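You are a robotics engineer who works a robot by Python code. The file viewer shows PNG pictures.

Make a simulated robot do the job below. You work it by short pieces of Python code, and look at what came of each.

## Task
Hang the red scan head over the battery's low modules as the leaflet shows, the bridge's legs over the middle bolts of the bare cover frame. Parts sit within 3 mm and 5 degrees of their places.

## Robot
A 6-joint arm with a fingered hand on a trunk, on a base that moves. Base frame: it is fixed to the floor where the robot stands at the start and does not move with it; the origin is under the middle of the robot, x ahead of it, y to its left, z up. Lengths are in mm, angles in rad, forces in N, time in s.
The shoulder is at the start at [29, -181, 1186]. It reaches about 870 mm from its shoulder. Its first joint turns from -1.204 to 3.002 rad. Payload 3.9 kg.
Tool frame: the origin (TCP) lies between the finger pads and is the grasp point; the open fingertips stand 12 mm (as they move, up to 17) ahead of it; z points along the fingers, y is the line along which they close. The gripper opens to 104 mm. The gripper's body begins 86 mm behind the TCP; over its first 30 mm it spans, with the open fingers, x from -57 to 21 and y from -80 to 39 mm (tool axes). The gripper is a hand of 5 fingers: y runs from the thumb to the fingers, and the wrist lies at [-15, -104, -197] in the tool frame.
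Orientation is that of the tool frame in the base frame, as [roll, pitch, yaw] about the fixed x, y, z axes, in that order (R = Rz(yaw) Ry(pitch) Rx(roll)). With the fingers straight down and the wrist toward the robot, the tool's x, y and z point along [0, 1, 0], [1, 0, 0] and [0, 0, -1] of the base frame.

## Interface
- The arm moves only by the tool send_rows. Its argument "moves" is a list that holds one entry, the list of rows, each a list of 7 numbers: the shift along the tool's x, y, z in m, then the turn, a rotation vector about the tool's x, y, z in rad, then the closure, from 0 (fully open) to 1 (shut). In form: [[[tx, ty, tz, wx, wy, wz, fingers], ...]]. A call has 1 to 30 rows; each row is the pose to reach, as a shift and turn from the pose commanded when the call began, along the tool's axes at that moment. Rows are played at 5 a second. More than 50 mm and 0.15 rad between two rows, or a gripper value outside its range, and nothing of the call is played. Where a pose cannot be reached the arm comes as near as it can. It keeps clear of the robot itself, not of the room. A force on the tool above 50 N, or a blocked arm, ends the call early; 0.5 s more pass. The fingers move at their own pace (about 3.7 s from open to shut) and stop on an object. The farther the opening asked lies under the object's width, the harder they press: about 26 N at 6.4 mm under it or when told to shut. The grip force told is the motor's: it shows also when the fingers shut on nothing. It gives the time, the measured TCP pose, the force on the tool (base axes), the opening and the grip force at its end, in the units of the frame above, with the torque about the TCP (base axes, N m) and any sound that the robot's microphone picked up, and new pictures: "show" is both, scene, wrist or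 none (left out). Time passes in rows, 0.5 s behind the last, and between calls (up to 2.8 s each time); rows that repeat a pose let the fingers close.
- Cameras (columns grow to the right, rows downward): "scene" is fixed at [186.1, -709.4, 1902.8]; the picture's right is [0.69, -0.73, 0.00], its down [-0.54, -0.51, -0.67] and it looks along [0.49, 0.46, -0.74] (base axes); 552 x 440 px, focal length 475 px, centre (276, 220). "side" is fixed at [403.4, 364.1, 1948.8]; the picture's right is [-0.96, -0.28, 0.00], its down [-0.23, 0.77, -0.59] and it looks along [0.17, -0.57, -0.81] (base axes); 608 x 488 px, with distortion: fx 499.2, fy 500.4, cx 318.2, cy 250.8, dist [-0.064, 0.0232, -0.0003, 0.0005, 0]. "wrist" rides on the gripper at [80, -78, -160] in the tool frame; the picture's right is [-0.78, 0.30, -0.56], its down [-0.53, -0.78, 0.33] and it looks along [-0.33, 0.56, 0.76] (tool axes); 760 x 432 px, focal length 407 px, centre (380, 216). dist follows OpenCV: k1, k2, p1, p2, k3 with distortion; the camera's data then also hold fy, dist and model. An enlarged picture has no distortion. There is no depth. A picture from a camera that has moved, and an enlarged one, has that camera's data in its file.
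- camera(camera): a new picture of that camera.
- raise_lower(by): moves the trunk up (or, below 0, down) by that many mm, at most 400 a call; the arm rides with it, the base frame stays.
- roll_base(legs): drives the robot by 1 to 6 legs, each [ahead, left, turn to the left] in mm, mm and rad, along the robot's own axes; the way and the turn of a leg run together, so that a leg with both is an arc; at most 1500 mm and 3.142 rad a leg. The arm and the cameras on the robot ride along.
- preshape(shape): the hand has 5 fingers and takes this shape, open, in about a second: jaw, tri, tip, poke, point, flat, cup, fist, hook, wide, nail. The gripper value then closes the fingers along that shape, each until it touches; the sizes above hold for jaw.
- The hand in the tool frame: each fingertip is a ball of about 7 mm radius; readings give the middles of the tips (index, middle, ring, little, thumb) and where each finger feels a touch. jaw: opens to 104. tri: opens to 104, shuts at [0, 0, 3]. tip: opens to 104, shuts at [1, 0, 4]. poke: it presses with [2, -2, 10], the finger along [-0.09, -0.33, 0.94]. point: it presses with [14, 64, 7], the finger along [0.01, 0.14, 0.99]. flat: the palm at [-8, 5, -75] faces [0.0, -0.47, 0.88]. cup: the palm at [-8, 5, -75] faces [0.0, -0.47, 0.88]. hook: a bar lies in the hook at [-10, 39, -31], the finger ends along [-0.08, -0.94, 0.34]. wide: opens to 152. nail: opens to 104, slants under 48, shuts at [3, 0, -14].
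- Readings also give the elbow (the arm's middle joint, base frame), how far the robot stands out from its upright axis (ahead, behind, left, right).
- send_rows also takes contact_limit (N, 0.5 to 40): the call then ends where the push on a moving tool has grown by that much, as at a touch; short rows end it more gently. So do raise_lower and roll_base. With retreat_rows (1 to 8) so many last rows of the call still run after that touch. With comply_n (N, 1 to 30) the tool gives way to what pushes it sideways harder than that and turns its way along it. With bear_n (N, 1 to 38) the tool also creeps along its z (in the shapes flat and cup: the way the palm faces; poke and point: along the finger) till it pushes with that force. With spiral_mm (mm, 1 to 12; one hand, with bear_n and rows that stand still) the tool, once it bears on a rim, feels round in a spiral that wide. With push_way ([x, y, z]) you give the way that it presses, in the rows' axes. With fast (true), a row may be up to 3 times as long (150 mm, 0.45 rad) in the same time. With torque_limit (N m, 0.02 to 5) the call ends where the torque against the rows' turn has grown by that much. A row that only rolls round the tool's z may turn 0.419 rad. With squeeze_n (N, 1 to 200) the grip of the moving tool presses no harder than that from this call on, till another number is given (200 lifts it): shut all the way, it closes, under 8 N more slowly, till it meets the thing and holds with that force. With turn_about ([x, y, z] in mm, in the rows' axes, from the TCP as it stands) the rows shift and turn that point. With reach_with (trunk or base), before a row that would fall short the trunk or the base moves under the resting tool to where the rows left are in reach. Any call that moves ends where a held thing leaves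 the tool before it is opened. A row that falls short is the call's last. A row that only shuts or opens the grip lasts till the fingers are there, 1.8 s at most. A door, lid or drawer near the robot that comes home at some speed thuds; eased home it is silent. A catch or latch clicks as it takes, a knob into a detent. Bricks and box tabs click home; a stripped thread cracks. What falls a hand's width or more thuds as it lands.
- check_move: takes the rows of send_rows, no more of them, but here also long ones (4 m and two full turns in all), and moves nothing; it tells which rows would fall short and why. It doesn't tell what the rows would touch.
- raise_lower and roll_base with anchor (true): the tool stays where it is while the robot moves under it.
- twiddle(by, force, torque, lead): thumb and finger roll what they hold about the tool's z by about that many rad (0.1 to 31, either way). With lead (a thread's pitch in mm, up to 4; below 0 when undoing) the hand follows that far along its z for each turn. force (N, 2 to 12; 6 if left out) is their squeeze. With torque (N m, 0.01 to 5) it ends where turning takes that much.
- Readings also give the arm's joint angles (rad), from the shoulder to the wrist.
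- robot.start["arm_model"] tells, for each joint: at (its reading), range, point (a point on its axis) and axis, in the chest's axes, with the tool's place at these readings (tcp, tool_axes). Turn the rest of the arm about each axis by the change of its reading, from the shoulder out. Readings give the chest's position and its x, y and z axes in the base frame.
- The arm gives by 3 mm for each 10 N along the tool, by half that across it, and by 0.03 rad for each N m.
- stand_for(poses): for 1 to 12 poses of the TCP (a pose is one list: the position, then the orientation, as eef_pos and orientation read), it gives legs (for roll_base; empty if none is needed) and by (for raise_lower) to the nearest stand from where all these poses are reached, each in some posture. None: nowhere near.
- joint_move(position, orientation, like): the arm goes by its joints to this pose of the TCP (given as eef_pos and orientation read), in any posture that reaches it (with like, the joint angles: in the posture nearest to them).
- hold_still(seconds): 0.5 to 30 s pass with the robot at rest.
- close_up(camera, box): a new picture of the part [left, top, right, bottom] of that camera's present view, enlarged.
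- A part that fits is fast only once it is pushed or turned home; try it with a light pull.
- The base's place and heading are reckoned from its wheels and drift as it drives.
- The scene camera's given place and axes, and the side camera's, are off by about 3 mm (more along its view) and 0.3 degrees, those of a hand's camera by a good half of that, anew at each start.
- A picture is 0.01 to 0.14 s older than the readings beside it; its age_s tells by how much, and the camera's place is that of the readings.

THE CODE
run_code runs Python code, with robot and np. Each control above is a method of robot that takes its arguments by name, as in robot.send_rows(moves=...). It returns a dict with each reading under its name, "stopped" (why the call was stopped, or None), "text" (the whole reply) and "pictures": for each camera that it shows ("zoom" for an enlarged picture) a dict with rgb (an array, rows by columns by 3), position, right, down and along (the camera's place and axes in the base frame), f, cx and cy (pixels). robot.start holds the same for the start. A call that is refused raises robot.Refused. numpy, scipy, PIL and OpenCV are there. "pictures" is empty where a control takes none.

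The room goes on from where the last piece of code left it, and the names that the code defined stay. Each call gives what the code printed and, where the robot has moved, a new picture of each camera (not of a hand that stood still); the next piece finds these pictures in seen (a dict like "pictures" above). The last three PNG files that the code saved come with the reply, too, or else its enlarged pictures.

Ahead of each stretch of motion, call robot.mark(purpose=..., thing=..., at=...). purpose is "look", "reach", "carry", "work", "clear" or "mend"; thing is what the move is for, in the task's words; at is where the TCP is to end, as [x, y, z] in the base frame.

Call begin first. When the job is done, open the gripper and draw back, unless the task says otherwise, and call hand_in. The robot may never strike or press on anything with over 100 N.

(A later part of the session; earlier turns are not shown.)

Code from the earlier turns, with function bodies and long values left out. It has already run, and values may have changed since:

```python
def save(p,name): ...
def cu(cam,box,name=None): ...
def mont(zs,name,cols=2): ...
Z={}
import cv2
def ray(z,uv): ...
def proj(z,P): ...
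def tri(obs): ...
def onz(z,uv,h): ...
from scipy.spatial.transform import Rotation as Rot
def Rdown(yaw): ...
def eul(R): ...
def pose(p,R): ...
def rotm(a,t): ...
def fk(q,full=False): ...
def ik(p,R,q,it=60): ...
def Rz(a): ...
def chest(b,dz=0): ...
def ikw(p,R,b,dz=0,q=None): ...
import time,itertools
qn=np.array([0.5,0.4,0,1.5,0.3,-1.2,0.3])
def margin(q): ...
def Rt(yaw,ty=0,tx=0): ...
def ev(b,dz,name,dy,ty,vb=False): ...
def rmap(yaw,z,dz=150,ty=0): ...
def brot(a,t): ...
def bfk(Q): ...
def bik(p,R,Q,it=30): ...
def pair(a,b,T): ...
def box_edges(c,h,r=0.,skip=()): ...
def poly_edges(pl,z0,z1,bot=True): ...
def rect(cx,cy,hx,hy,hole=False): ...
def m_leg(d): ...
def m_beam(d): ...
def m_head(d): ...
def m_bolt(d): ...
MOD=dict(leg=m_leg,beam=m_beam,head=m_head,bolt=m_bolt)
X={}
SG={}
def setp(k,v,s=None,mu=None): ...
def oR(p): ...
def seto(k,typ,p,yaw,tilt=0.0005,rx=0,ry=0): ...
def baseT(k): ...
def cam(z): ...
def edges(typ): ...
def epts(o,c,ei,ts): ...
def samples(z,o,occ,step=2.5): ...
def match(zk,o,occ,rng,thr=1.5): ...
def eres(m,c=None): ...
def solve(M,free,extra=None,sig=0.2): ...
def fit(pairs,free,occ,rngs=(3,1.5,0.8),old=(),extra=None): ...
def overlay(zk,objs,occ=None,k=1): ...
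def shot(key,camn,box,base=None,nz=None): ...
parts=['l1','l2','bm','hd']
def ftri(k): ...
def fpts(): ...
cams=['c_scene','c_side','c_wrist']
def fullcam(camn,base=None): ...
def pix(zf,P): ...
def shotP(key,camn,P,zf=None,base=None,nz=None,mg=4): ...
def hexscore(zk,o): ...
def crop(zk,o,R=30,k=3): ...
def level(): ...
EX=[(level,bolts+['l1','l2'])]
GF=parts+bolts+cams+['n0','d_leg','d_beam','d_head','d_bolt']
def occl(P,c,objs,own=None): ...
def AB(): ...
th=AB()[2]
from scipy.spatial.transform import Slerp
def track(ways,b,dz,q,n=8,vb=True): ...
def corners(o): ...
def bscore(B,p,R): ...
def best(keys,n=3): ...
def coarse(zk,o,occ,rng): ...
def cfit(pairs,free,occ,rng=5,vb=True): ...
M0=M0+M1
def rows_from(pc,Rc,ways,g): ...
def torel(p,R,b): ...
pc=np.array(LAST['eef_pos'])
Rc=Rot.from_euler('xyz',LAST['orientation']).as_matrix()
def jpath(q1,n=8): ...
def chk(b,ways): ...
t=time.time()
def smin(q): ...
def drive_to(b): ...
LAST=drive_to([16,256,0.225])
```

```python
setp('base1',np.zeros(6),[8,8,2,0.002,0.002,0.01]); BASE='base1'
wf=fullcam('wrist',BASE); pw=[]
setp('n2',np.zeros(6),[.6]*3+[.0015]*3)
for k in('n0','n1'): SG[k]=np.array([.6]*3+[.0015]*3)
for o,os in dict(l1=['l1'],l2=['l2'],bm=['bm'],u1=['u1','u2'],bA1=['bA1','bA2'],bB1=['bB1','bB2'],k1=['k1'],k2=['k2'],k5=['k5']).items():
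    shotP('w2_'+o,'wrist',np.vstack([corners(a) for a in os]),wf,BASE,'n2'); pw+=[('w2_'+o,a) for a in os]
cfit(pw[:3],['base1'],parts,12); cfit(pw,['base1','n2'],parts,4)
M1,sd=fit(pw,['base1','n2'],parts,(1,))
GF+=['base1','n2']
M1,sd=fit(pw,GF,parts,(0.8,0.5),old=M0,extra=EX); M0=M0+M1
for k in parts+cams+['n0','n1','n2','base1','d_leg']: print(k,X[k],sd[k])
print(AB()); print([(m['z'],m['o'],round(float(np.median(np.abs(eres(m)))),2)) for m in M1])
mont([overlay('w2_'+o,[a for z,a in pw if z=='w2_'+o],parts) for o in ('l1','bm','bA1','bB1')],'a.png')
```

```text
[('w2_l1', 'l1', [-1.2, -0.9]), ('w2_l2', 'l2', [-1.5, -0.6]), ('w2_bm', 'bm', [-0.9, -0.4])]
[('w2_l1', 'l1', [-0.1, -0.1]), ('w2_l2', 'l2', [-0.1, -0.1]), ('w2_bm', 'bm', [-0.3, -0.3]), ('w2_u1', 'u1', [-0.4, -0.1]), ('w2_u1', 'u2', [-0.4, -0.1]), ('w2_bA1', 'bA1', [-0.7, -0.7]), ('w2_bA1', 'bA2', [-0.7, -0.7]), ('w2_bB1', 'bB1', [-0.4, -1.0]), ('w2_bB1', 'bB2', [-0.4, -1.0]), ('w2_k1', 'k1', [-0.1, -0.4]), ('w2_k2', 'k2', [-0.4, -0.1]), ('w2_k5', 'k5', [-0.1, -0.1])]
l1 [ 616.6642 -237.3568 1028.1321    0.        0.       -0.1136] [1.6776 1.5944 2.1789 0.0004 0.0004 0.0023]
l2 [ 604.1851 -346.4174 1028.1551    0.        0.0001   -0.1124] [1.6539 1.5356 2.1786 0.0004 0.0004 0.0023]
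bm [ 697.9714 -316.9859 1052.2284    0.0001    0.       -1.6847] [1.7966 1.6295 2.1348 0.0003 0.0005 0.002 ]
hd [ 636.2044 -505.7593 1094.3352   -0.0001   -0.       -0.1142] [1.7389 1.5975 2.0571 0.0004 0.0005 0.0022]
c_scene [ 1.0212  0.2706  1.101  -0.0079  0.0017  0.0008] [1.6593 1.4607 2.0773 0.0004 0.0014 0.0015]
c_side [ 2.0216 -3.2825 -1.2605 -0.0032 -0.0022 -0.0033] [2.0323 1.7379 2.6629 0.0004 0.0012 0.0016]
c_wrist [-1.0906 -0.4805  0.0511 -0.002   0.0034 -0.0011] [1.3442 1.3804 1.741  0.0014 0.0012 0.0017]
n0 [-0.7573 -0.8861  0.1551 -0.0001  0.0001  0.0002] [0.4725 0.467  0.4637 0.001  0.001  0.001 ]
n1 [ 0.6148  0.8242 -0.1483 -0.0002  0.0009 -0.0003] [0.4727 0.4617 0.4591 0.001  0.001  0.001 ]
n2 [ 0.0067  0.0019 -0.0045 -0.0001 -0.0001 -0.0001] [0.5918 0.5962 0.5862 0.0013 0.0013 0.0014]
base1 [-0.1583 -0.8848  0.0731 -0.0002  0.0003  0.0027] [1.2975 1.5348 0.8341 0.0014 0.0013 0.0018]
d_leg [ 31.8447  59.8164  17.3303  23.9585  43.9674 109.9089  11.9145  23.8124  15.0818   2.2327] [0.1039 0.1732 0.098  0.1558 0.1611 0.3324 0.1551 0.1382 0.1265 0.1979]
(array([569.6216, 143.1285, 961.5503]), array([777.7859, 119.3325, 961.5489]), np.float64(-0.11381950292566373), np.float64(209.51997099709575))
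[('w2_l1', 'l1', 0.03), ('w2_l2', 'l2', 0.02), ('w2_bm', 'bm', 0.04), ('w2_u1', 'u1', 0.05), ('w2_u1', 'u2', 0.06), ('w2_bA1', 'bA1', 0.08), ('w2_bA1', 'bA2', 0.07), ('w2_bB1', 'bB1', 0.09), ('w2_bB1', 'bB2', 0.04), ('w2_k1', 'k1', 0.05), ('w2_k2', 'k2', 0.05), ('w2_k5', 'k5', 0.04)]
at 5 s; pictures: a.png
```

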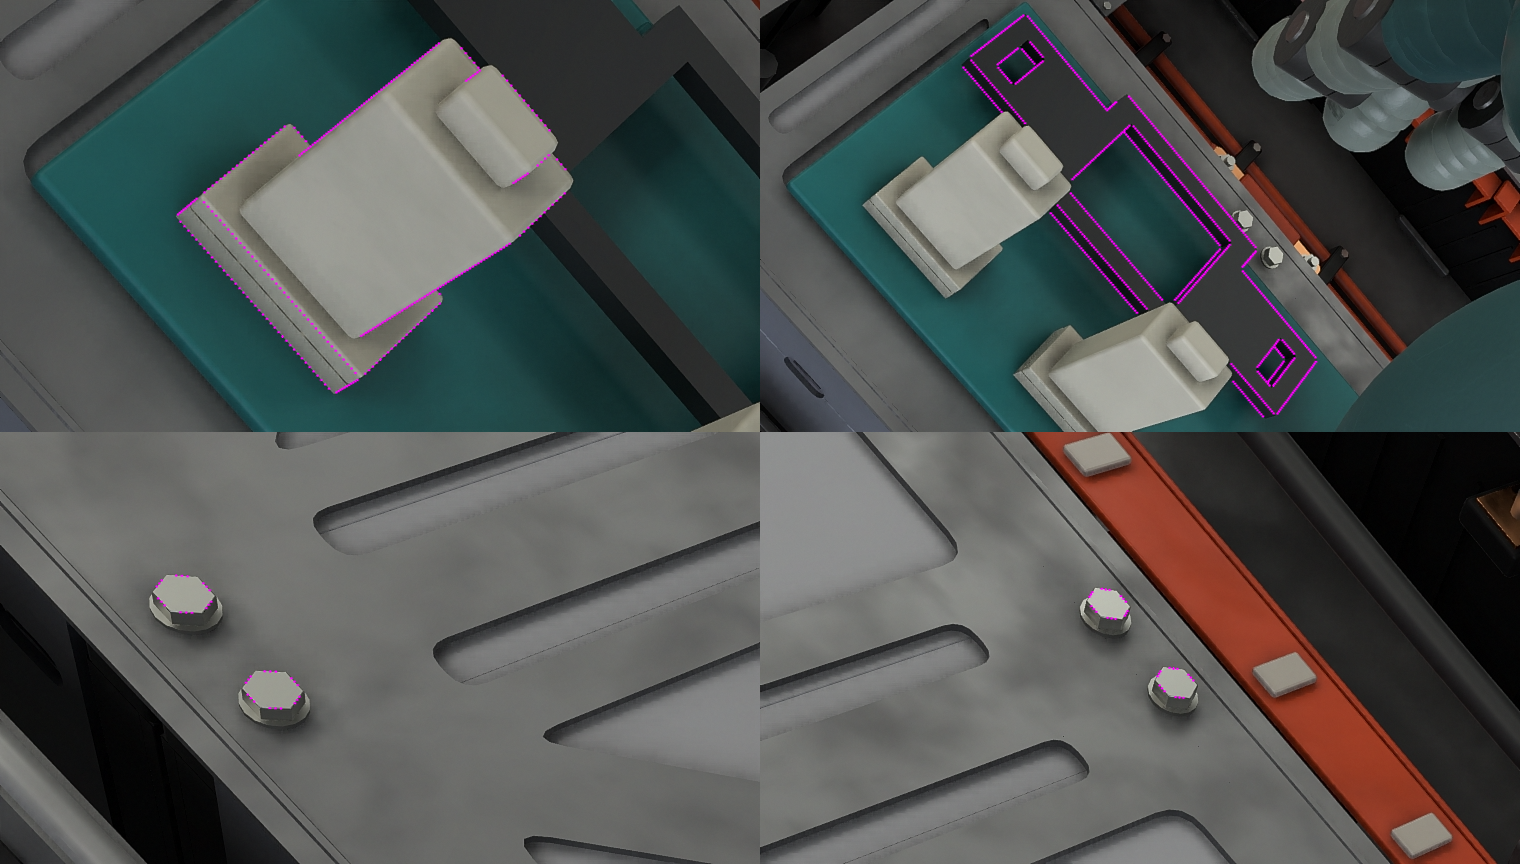

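```python
def upd(r):
    global LAST; LAST=r; return r
def cur(): return np.array(LAST['eef_pos'],float),Rot.from_euler('xyz',LAST['orientation']).as_matrix()
def ikn(p,R,q=None):
    cp=np.array(LAST['chest position']); cr=np.array(LAST['chest axes']).T
    return ik(cr.T@(np.array(p,float)-cp),cr.T@R,qn if q is None else q)
def w2r(p,R):
    Rb,tb=baseT(BASE); return Rb.T@(np.array(p,float)-tb),Rb.T@R
th=AB()[2]; U=np.array([np.cos(th),np.sin(th),0]); V=np.array([-np.sin(th),np.cos(th),0])
p,R=w2r(X['l1'][:3]+[0,0,165],Rt(th)); q1,e=ikn(p,R); print(p,q1,e)
robot.mark(purpose='reach',thing="bridge's first leg",at=[617,-236,1116])
upd(robot.preshape(shape='tri'))
upd(robot.joint_move(position=[float(v) for v in p],orientation=[float(v) for v in eul(R)],like=[float(v) for v in q1])); print(LAST['text'])
CMD=(p,R)
```

```text
[ 616.2771 -236.4047 1193.0192] [ 0.6792  1.0493  0.      1.3969  0.848  -1.5151  0.1335] 0.0009768764054439519
time_s: 9.0
eef_pos: [616.5, -236.1, 1193.6]
orientation: [-3.138, 0.002, 1.455]
force: [-0.2, -0.3, 0.1]
moment: [-0.01, 0.0, 0.02]
grip_width: 101.7
finger_force: 0.0
shape: tri
fingertips: [[7.9, 57.6, 4.1], [-10.0, 59.0, 3.8], [-25.0, -6.3, -54.9], [-36.5, -7.7, -60.2], [0.4, -59.9, 2.0]]
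joint angles: [0.672, 1.059, 0.0, 1.435, 0.852, -1.536, 0.159]
elbow: [247.1, -168.8, 1233.2]
trunk travel left (down, up): [-442.0, 15.0]
robot x, y, heading: [11.7, 257.4, 0.226]
stands out: [550.0, 306.0, 284.0, 685.0]
chest position: [-14.9, 247.6, 1338.5]
chest axes: [[0.9751, 0.2216, -0.0018], [-0.2216, 0.9751, 0.0043], [0.0027, -0.0038, 1.0]]
at 9 s; pictures: scene, wrist, side
```

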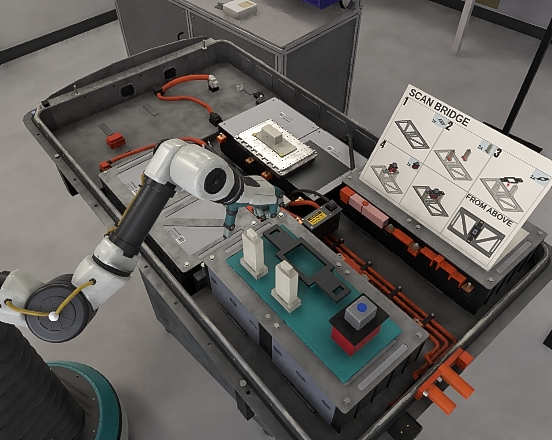

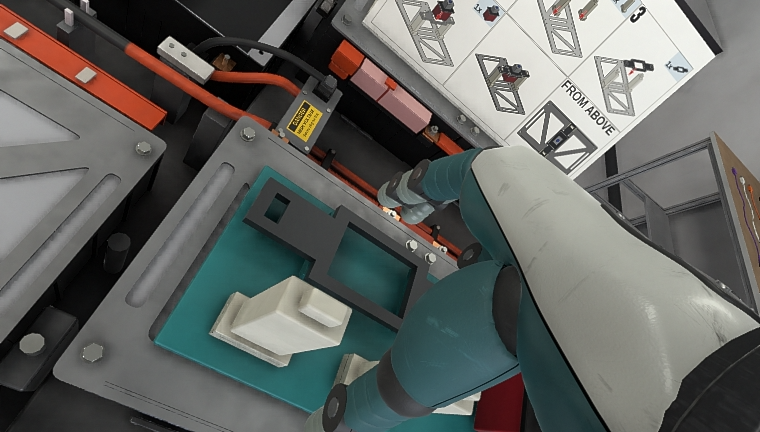

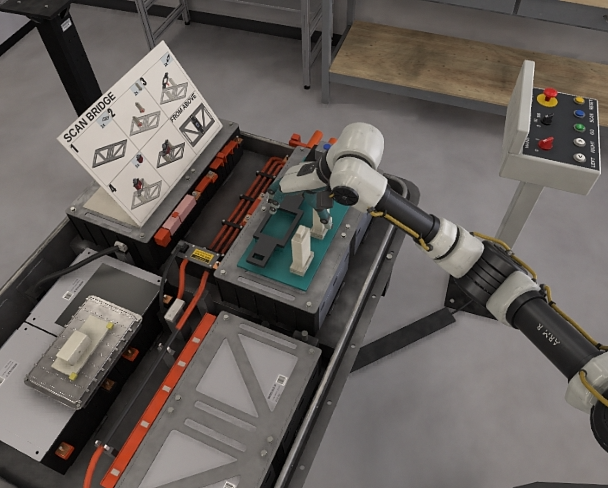

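```python
def wview(tag,groups,rng=5,occ=None,glob=True):
    global M0
    occ=parts if occ is None else occ
    wf=fullcam('wrist',BASE); nz='n'+tag; setp(nz,np.zeros(6),[.6]*3+[.0015]*3); pw=[]
    for os in groups:
        k='w%s_%s'%(tag,os[0]); shotP(k,'wrist',np.vstack([corners(a) for a in os]),wf,BASE,nz); pw+=[(k,a) for a in os]
    s=SG[nz].copy(); SG[nz]=s*4
    cfit(pw,[nz],occ,rng); M1,sd=fit(pw,[nz],occ,(1,0.6)); SG[nz]=s
    if glob:
        GF.append(nz); M1,sd=fit(pw,GF,occ,(0.5,),old=M0,extra=EX); M0=M0+M1
    print([(m['o'],round(float(np.median(np.abs(eres(m)))),2)) for m in M1])
    return pw,wf,sd
pw,wf,sd=wview('3',[['l1'],['bm'],['k1'],['k4'],['k5']])
for k in ['l1']+cams+['n0','n1','n2','n3','base1','d_leg']: print(k,X[k],sd[k])
mont([overlay(z,[o],parts) for z,o in pw[:4]],'a.png')
mont([cu('scene',[205,165,295,245]),cu('side',[265,150,355,240])],'b.png')
```

```text
[('w3_l1', 'l1', [-0.5, -1.1]), ('w3_bm', 'bm', [-0.7, -1.1]), ('w3_k1', 'k1', [-0.2, -0.8]), ('w3_k4', 'k4', [-0.5, -0.8])]
[('l1', 0.05), ('bm', 0.02), ('k1', 0.01), ('k4', 0.03), ('k5', 0.03)]
l1 [ 617.5335 -237.0367 1027.1119    0.       -0.       -0.1131] [1.4801 1.5205 1.8533 0.0004 0.0004 0.0021]
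c_scene [ 1.9343  0.0955  0.7698 -0.0079  0.0012  0.0003] [1.3968 1.4072 1.7074 0.0004 0.0012 0.0014]
c_side [ 1.6143 -2.6923 -2.2127 -0.0032 -0.0026 -0.0039] [1.9649 1.6368 2.2977 0.0004 0.0011 0.0015]
c_wrist [-0.7313 -0.6096  0.5879 -0.0017  0.0029 -0.0017] [1.2562 1.2186 1.6303 0.0013 0.0011 0.0015]
n0 [-0.8011 -0.8474  0.2202 -0.0001  0.0003  0.0002] [0.4669 0.4646 0.4507 0.001  0.001  0.001 ]
n1 [ 0.6478  0.8329 -0.2236 -0.0001  0.0011 -0.0003] [0.469  0.4611 0.4481 0.001  0.001  0.001 ]
n2 [-0.2629 -0.1589  0.1173  0.0004  0.0003 -0.0006] [0.5015 0.5098 0.5301 0.001  0.001  0.001 ]
n3 [ 0.3251  0.0972 -0.0804 -0.0006 -0.001   0.0002] [0.5084 0.5054 0.5293 0.001  0.001  0.001 ]
base1 [-0.4235 -0.7614  0.3065  0.0001  0.0006  0.0021] [1.0716 1.1314 0.671  0.0012 0.0011 0.0015]
d_leg [ 31.8875  59.897   17.3759  23.9751  44.0198 110.064   11.948   23.8531  15.0832   2.1783] [0.0784 0.1208 0.0904 0.1414 0.1328 0.2419 0.1447 0.1265 0.116  0.1931]
at 9 s; pictures: a.png, b.png
```

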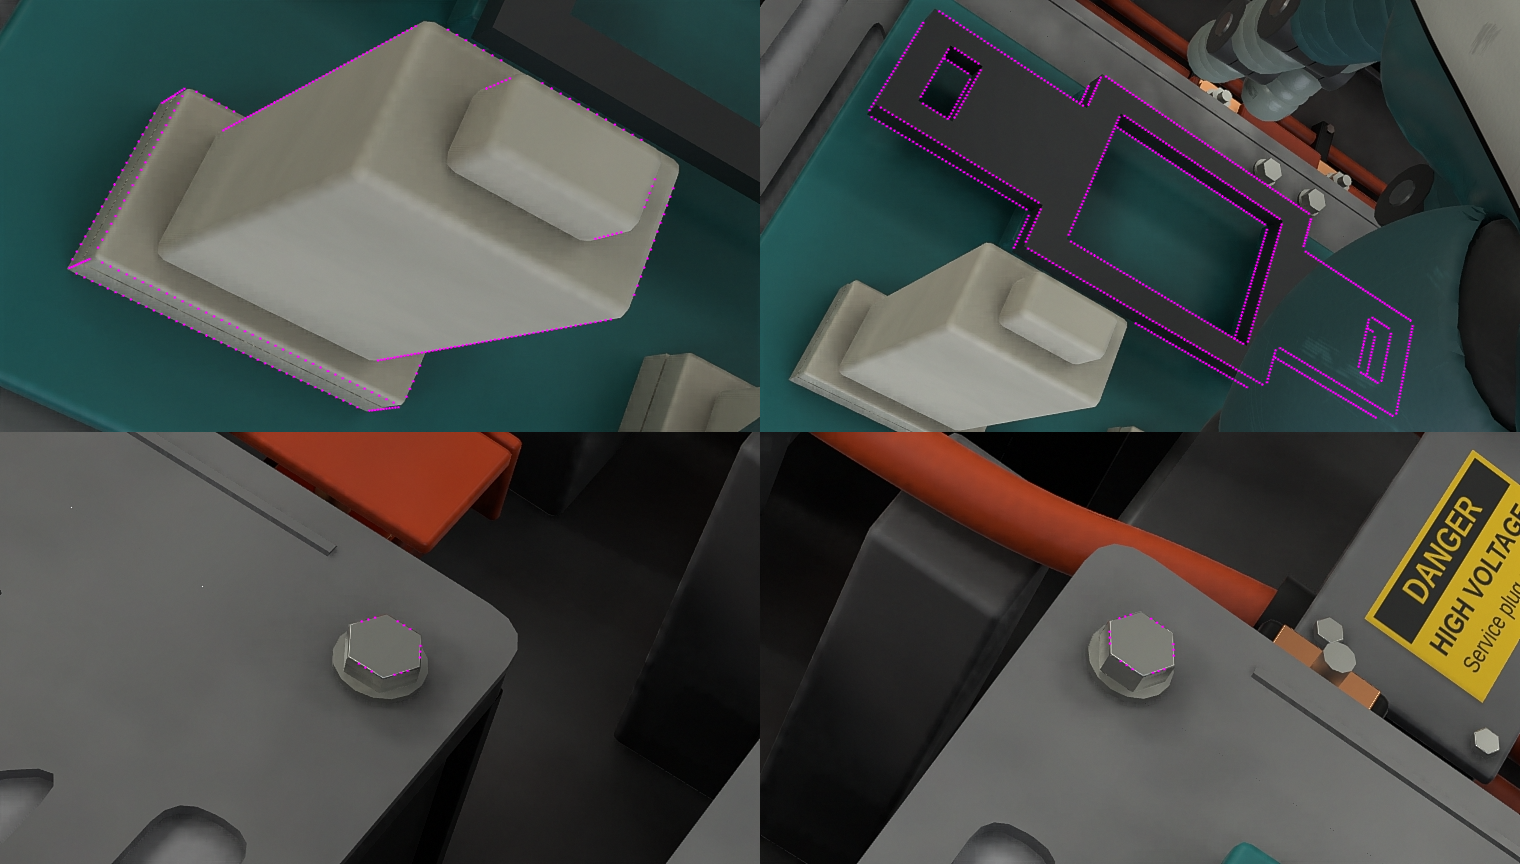

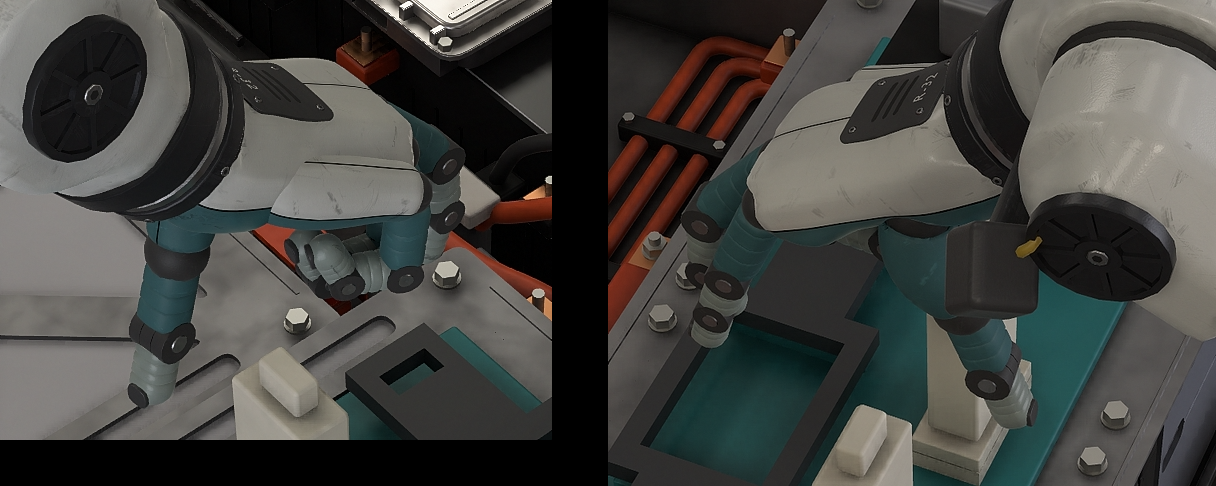

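```python
def path(ways,g0,g1,speed=160,wspeed=0.55,start=None,gspan=(0,1),blend=30,nmin=2):
    P=[np.array(start[0],float)]+[np.array(w[0],float) for w in ways]; Rs=[start[1]]+[w[1] for w in ways]
    L=[max(np.linalg.norm(P[i+1]-P[i]),Rot.from_matrix(Rs[i].T@Rs[i+1]).magnitude()*speed/wspeed,1e-3) for i in range(len(ways))]
    s=np.r_[0,np.cumsum(L)]; sl=Slerp(s,Rot.from_matrix(Rs)); P=np.array(P)
    lin=lambda u: np.array([np.interp(u,s,P[:,k]) for k in range(3)])
    def pos(u):
        for i in range(1,len(s)-1):
            b=min(blend,L[i-1]*.5,L[i]*.5)
            if abs(u-s[i])<b:
                t=(u-s[i]+b)/(2*b); return (1-t)**2*lin(s[i]-b)+2*t*(1-t)*P[i]+t*t*lin(s[i]+b)
        return lin(u)
    n=int(min(30,max(nmin,np.ceil(s[-1]/speed*5)+2))); v=np.minimum(1,np.minimum(np.arange(n)+.6,np.arange(n)[::-1]+.6)/2.2); u=np.minimum(np.cumsum(v)/v.sum()*s[-1],s[-1])
    out=[(pos(x),sl(x).as_matrix()) for x in u]
    g=[g0+(g1-g0)*np.clip(((i+1)/n-gspan[0])/(gspan[1]-gspan[0]),0,1) for i in range(n)]
    return out,g
G=0.
def go(ways,g=None,check=False,kw={},**k):
    global CMD,G
    g=G if g is None else g
    out,gs=path(ways,G,g,start=CMD,**k); rows=rows_from(CMD[0],CMD[1],out,gs)
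    t=robot.check_move(moves=[rows])['text'].split('\n')[0]
    if check or not t.startswith('every'): print(len(rows),t); return None
    r=upd(robot.send_rows(moves=[rows],**kw)); G=g
    CMD=out[-1] if not r['stopped'] else cur()
    return r
def grip(g,n=1,**kw):
    global G
    r=upd(robot.send_rows(moves=[[[0,0,0,0,0,0,g]]*n],**kw)); G=g; return r
def toolpose(nz):
    # true tool pose in the world as the wrist picture nz shows it
    z=[z for z in Z.values() if z.get('nz')==nz][0]; c=cam(z); Rc_=np.stack([c['right'],c['down'],c['along']],1)
    z0=dict(z,nz=None,base='base0'); c0=cam(z0); R0_=np.stack([c0['right'],c0['down'],c0['along']],1)
    D=Rc_@R0_.T; p,R=cur(); return D@(p-c0['position'])+c['position'],D@R
def rel(pw_,Rw,tp):
    # commanded pose that takes the tool from its seen pose tp to the world pose (pw_,Rw)
    return CMD[0]+CMD[1]@tp[1].T@(np.array(pw_,float)-tp[0]),CMD[1]@tp[1].T@Rw
tp=toolpose('n3'); print(tp[0],eul(tp[1]))
zz=cu('scene',[205,165,295,245]); zz['cam']='scene'
for uv,xx in (((322,298),-27),((345,300),-38),((403,294),-42)):
    o,d=ray(cam(zz),uv); o=tp[1].T@(o-tp[0]); d=tp[1].T@d; print('curled finger, tool frame',o+d*(xx-o[0])/d[0])
tgt=rel(X['l1'][:3]+[0,0,93]+0.5*V,Rt(X['l1'][5]),tp); print(tgt[0])
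go([tgt],g=0.55,check=True)
```

```text
[ 616.3443 -237.0909 1193.9894] [-3.1365  0.0012  1.4569]
curled finger, tool frame [-27.      -1.8361 -23.3528]
curled finger, tool frame [-38.      -0.1676 -30.4542]
curled finger, tool frame [-42.      22.8    -20.7301]
[ 617.935  -235.8006 1119.1503]
5 every row is in reach
at 9 s; pictures: scene, wrist, side, 212_zoom.png
```

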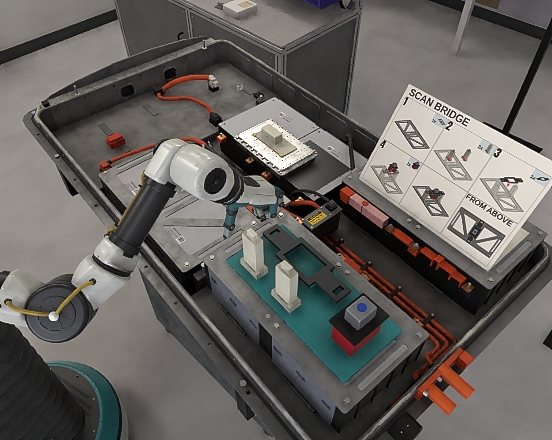

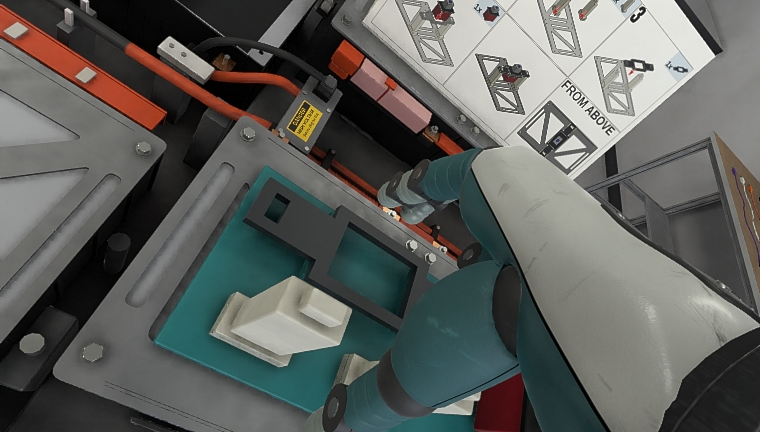

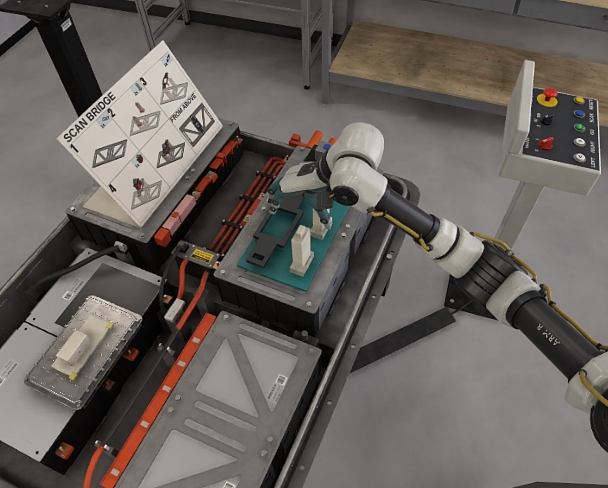

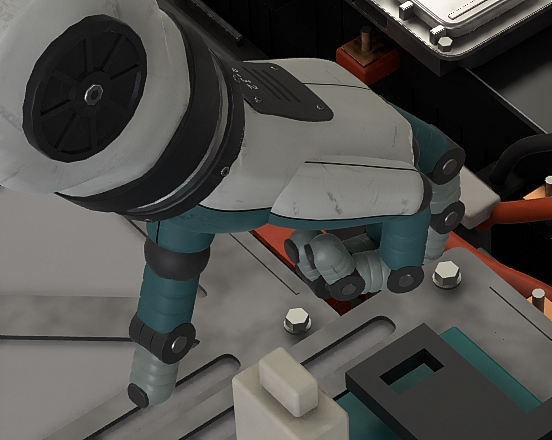

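```python
r=go([tgt],g=0.55,speed=60); print(r['text'])
pw,wf,sd=wview('4',[['l1'],['bm'],['k4']])
tp=toolpose('n4'); print('leg in tool',tp[1].T@(X['l1'][:3]-tp[0]),Rot.from_matrix(tp[1].T@Rt(X['l1'][5])).as_rotvec())
mont([overlay(z,[o],parts) for z,o in pw[:2]],'a.png')
```

```text
time_s: 11.2
eef_pos: [617.5, -236.4, 1119.9]
orientation: [3.134, -0.002, 1.453]
force: [-0.3, -0.1, 0.1]
moment: [0.02, 0.0, -0.03]
grip_width: 45.2
finger_force: 0.1
shape: tri
fingertips: [[8.1, 29.9, 4.0], [-9.6, 30.6, 2.9], [-25.7, -6.9, -55.8], [-36.6, -7.6, -62.3], [0.6, -27.8, 3.2]]
joint angles: [0.438, 1.086, 0.0, 1.456, 0.894, -1.312, 0.22]
elbow: [217.2, -179.3, 1212.4]
joints allow a turn about the tool's z of: [1.92, -0.873]
trunk travel left (down, up): [-442.0, 15.0]
robot x, y, heading: [11.7, 257.4, 0.226]
stands out: [542.0, 306.0, 284.0, 685.0]
chest position: [-15.1, 247.5, 1338.5]
chest axes: [[0.9751, 0.2216, -0.0016], [-0.2216, 0.9751, 0.0043], [0.0025, -0.0039, 1.0]]
[('w4_l1', 'l1', [-0.8, 1.9]), ('w4_bm', 'bm', [-0.7, 1.7]), ('w4_k4', 'k4', [-1.1, 1.6])]
[('l1', 0.03), ('bm', 0.03), ('k4', 0.03)]
leg in tool [ 0.2531 -2.7157 93.0151] [ 0.0094 -0.0026 -0.0036]
at 11 s; pictures: scene, wrist, side, a.png
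```

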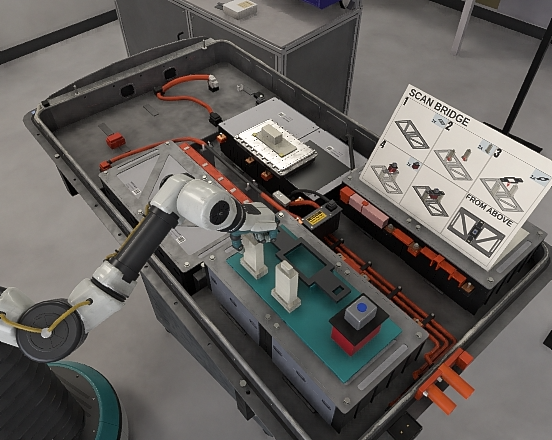

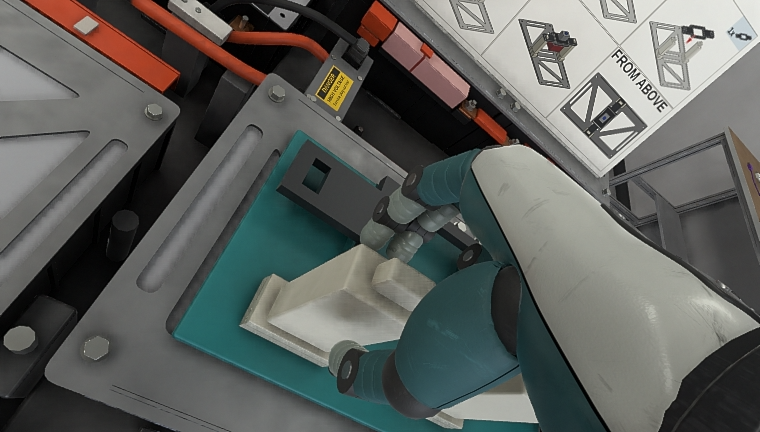

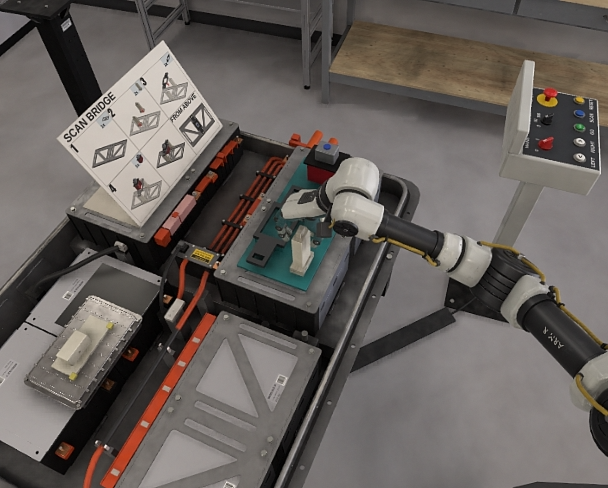

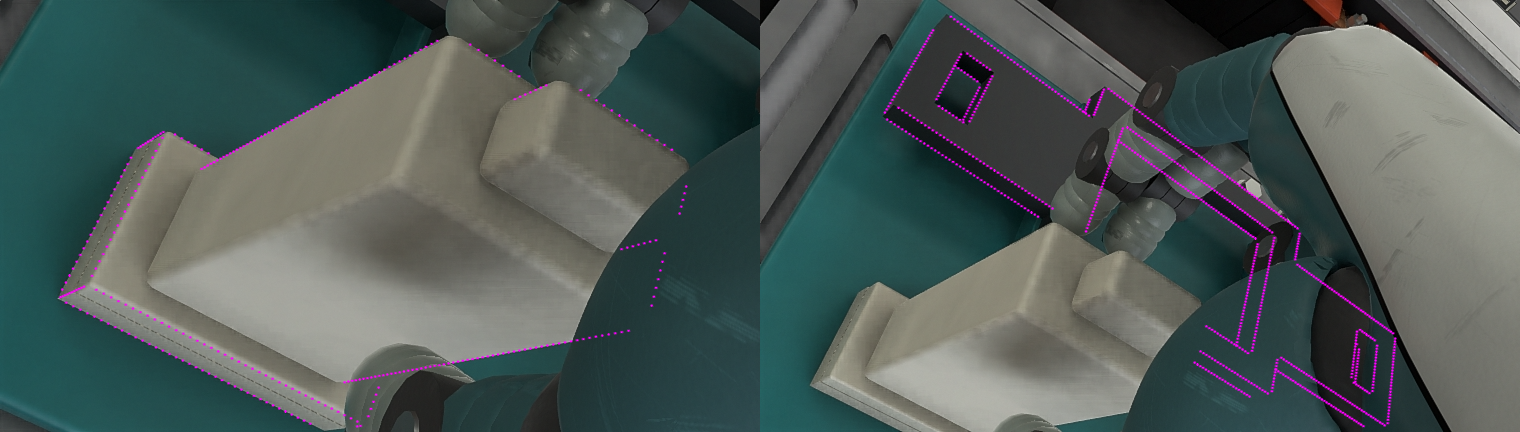

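```python
def close_at(d,w=(0,0,0),sq=16):
    global CMD,G
    t=(CMD[0]+CMD[1]@np.array(d,float),CMD[1]@Rot.from_rotvec(w).as_matrix())
    rows=rows_from(CMD[0],CMD[1],[t,t],[min(1,G+0.05),1.0]); r=upd(robot.send_rows(moves=[rows],squeeze_n=sq)); CMD=t; G=1.0; return r
r=close_at([0,-2.4,0],[0.004,0,0]); print(r['text'])
```

```text
time_s: 13.1
eef_pos: [615.2, -234.1, 1118.6]
orientation: [3.141, -0.007, 1.453]
force: [-0.2, -0.1, 0.2]
moment: [0.01, -0.02, -0.01]
grip_width: 17.3
finger_force: 15.9
shape: tri
fingertips: [[7.8, 15.8, 5.2], [-8.7, 17.0, 3.9], [-25.0, -7.0, -60.0], [-36.8, -7.3, -66.3], [-1.1, -16.9, 3.4]]
touch: [[8.6, 11.7, 3.4], [-8.5, 12.3, 4.0], -, -, [0.3, -12.6, 3.0]]
joint angles: [0.429, 1.094, 0.0, 1.461, 0.909, -1.314, 0.229]
elbow: [213.8, -179.7, 1214.1]
joints allow a turn about the tool's z of: [1.92, -0.873]
trunk travel left (down, up): [-442.0, 15.0]
robot x, y, heading: [11.7, 257.4, 0.226]
stands out: [531.0, 306.0, 284.0, 684.0]
chest position: [-15.2, 247.5, 1338.5]
chest axes: [[0.9751, 0.2216, -0.0016], [-0.2216, 0.9751, 0.0044], [0.0025, -0.0039, 1.0]]
at 13 s; pictures: scene, wrist, side
```

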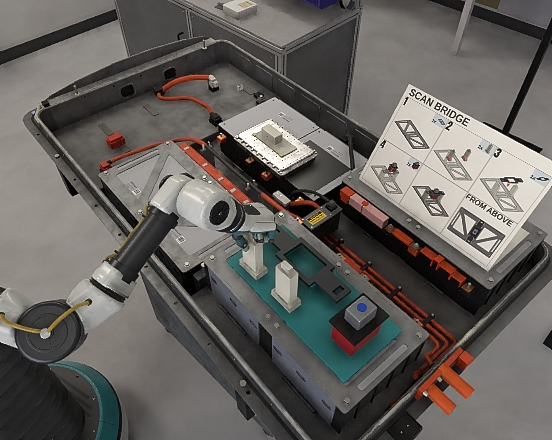

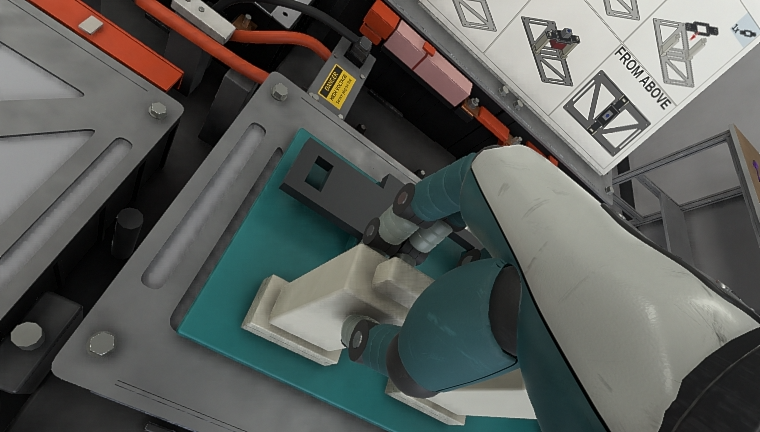

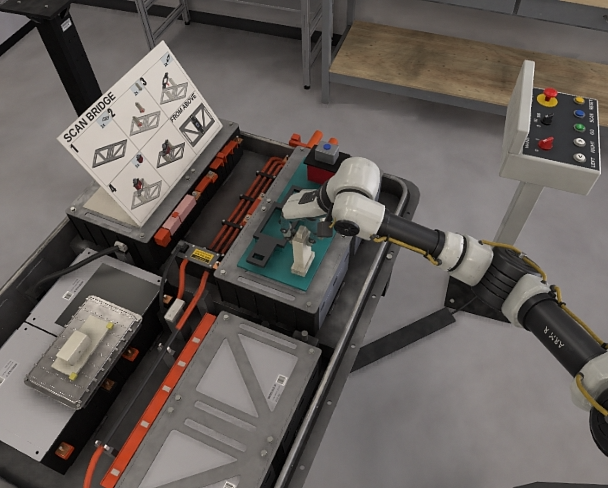

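```python
A_,B_,th,_=AB()
pB,RB=w2r(B_+[0,0,93+22],Rt(th))
robot.mark(purpose='carry',thing="bridge's first leg, to the far middle bolts",at=[float(round(v)) for v in pB-[0,0,29]])
ways=[(CMD[0]+[0,0,58],CMD[1]),(np.r_[pB[:2]+[-22,-55],1150],RB),(pB,RB)]
r=go(ways,speed=170,blend=45); print(r['text'])
```

```text
time_s: 16.9
eef_pos: [778.2, 121.4, 1074.8]
orientation: [3.14, 0.001, 1.454]
force: [-0.2, -1.0, -1.7]
moment: [-0.03, 0.02, 0.01]
grip_width: 17.3
finger_force: 16.2
shape: tri
fingertips: [[7.8, 15.8, 5.2], [-8.7, 17.0, 3.9], [-25.0, -5.3, -65.5], [-37.3, -6.1, -71.4], [0.7, -17.4, 3.4]]
touch: [[7.8, 12.4, 5.9], [-8.5, 11.9, 4.3], -, -, [0.2, -11.1, 2.6]]
joint angles: [1.093, 0.07, 0.0, 0.745, -0.152, -1.213, 0.297]
elbow: [366.4, 129.8, 1211.3]
joints allow a turn about the tool's z of: [0.524, -0.698]
trunk travel left (down, up): [-442.0, 15.0]
robot x, y, heading: [11.7, 257.4, 0.226]
stands out: [770.0, 305.0, 284.0, 372.0]
chest position: [-13.1, 251.0, 1338.0]
chest axes: [[0.9751, 0.2216, -0.0035], [-0.2216, 0.9751, 0.0024], [0.0039, -0.0015, 1.0]]
at 17 s; pictures: scene, wrist, side
```

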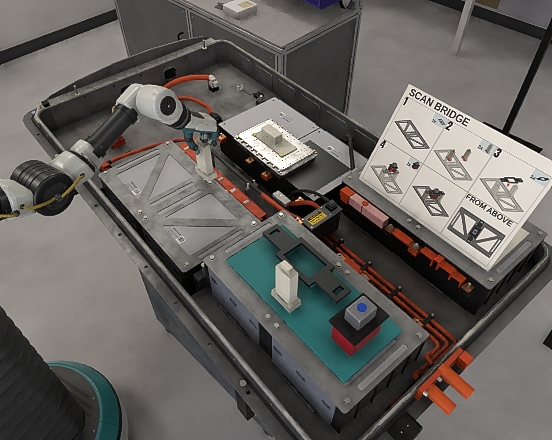

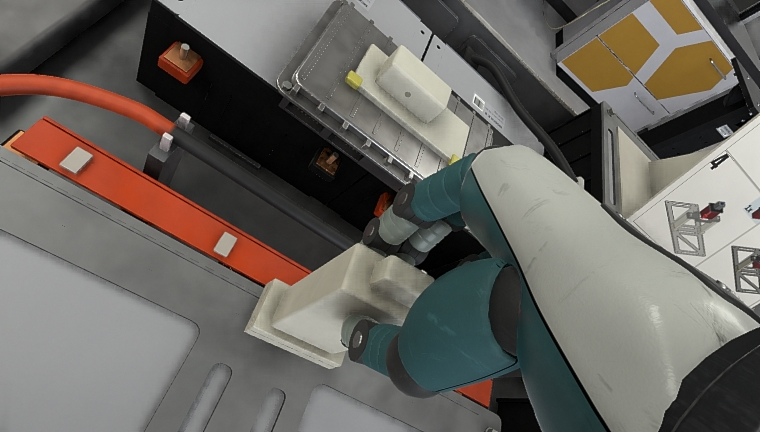

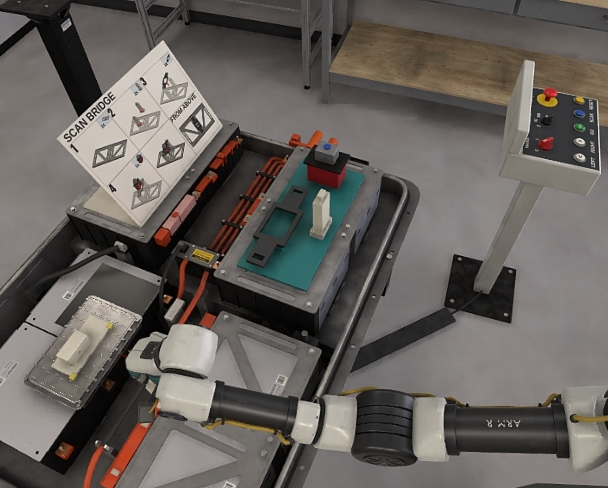

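```python
C_=(A_+B_)/2
def rectify(zk,z0,ur,vr,s=3):
    u,v=np.meshgrid(np.arange(ur[0],ur[1],1/s),np.arange(vr[1],vr[0],-1/s)); P=C_[None,None]+u[...,None]*U+v[...,None]*V; P[...,2]=z0
    uv=proj(cam(Z[zk]),P).astype(np.float32); a=cv2.remap(np.ascontiguousarray(Z[zk]['rgb']),uv[...,0],uv[...,1],cv2.INTER_CUBIC)
    return dict(rgb=a)
mont([rectify('d_frame',A_[2]-7,(-130,170),(-150,150),2.5),rectify('s_frame',A_[2]-7,(-130,170),(-150,150),2.5)],'a.png')
p,R=cur(); seto('h1','leg',p+R@[0,0,93],th,0.05)
shotP('s5','scene',np.vstack([corners('h1'),corners('bB1'),corners('bB2')]))
wf=fullcam('wrist',BASE); setp('n5',np.zeros(6),[1.2]*3+[.003]*3)
shotP('w5','wrist',corners('h1'),wf,BASE,'n5'); shot('w5f','wrist',[130,290,380,432],BASE,'n5'); shot('w5g','wrist',[0,130,400,357],BASE,'n5')
mont([Z['s5'],Z['w5'],Z['w5f'],Z['w5g']],'b.png')
```

```text
at 17 s; pictures: a.png, b.png
```

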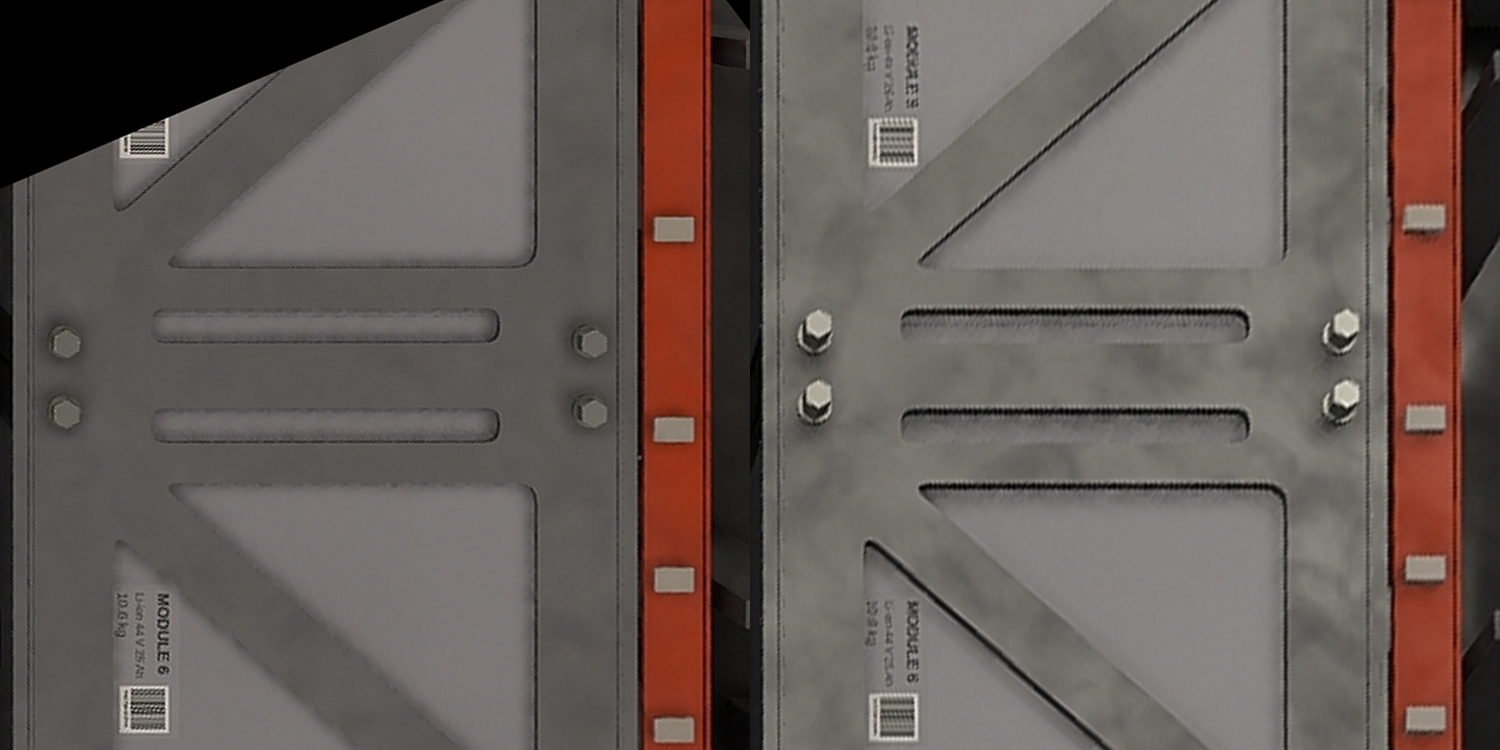

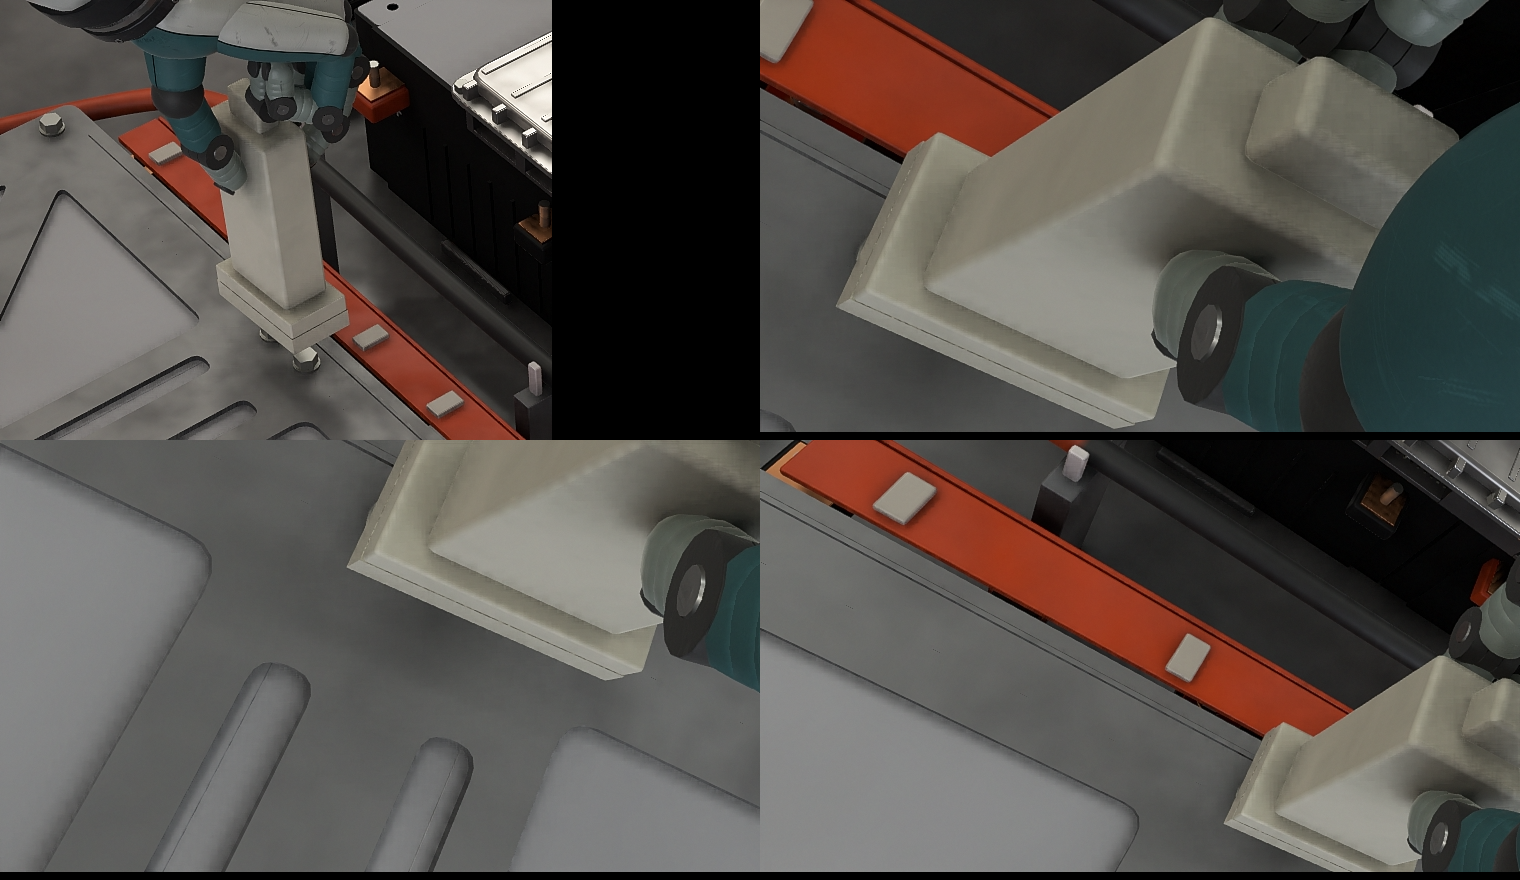

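```python
def m_frame(d):
    s0,s1,su,wv,wu,a1,b1,a2,b2=d; E=[]
    def ad(p,q):
        t=np.array(q,float)-p; t/=np.linalg.norm(t); n=np.array([t[1],-t[0],0])*0.01+[0,0,1]
        E.append((np.r_[p,0.],np.r_[q,0.],n,np.array([0,0,1.]),0.))
    for s in (-1,1):
        for u0,u1 in ((-62,-20),(-20,20),(20,62)): ad((u0,s*s0),(u1,s*s0)); ad((u0,s*s1),(u1,s*s1))
        for u0,u1 in ((-55,-10),(-10,35),(35,77)): ad((u0,s*wv),(u1,s*wv))
        for v0,v1 in ((52,90),(90,130),(130,160)): ad((wu,s*v0),(wu,s*v1))
        for v0,v1 in ((74,110),(110,160)): ad((-wu,s*v0),(-wu,s*v1))
        for u0,u1 in ((-52,-5),(-5,50)): ad((u0,s*(a1+b1*u0)),(u1,s*(a1+b1*u1)))
        for u0,u1 in ((-74,-30),(-30,20)): ad((u0,s*(a2+b2*u0)),(u1,s*(a2+b2*u1)))
    return E,[]
def m_clip(d):
    bx=[((0,0,-d[2]/2),(d[0]/2,d[1]/2,d[2]/2))]; return box_edges(*bx[0],d[3]),bx
MOD['frame']=m_frame; MOD['clip']=m_clip
setp('d_frame',[13.3,26.7,69.5,43.3,85,100,0.865,137.7,0.865],[1,1,1,1,1,2,.03,2,.03]); seto('fr','frame',C_-[0,0,7],th)
pf=[(z,'fr') for z in ('s_b1','s_b2','d_b1','d_b2','w2_bA1','w2_bB1','d_frame')]
Mf,sd=fit(pf,['fr','d_frame'],[],(0.8,0.6,0.4)); print(X['fr'],C_,X['d_frame'],sd)
print([(m['z'],round(float(np.median(np.abs(eres(m)))),2)) for m in Mf])
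pw=[('w5f','fr'),('w5g','fr')]
cfit(pw,['n5'],['h1'],4); fit(pw,['n5'],['h1'],(1,0.5))
ph=[('s5','h1'),('w5','h1')]
cfit(ph,['h1'],['h1'],5); Mh,sd=fit(ph+pw,['h1','n5'],['h1'],(1.5,1,0.5))
def report(o,P,yaw):
    d=X[o][:3]-P; print(o,'du,dv,dz',np.round([d@U,d@V,d[2]],2),'tilt about u,v (deg)',np.degrees([X[o][3:5]@U[:2],X[o][3:5]@V[:2]]).round(2),'yaw',np.degrees(X[o][5]-yaw).round(2))
report('h1',np.r_[B_[:2],X['fr'][2]],th); print(X['n5'],sd)
mont([overlay('s5',['h1','bB2','fr']),overlay('w5',['h1']),overlay('w5f',['fr','h1']),overlay('w5g',['fr','h1'])],'a.png')
mont([overlay(z,['fr']) for z in ('s_b2','d_b2','w2_bB1','w2_bA1')],'b.png')
```

```text
[674.1394 131.9717 953.8158   0.0005   0.      -0.1126] [674.114  132.1081 960.8677] [ 12.9685  26.9551  69.5     42.8876  84.884  101.4845   0.8761 138.0139   0.8702] {'fr': array([0.0377, 0.0225, 0.0416, 0.0004, 0.0004, 0.0003]), 'd_frame': array([0.0289, 0.0327, 1.    , 0.0376, 0.0365, 0.0917, 0.0024, 0.2698, 0.0052])}
[('s_b1', 0.07), ('s_b2', 0.08), ('d_b1', 0.31), ('d_b2', 0.24), ('w2_bA1', 0.04), ('w2_bB1', 0.04), ('d_frame', 0.23)]
[('w5f', 'fr', [-0.7, -1.3]), ('w5g', 'fr', [-0.4, -1.3])]
[('s5', 'h1', [0.6, 0.6]), ('w5', 'h1', [4.0, 1.9])]
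h1 du,dv,dz [-2.09 -3.84 30.38] tilt about u,v (deg) [-2.47  1.01] yaw 1.87
[ 0.3844  1.2424 -0.3674 -0.      0.0017 -0.0011] {'h1': array([0.0745, 0.0834, 0.1325, 0.0016, 0.0011, 0.0019]), 'n5': array([0.4744, 0.3824, 0.3965, 0.0014, 0.0015, 0.001 ])}
at 17 s; pictures: a.png, b.png
```

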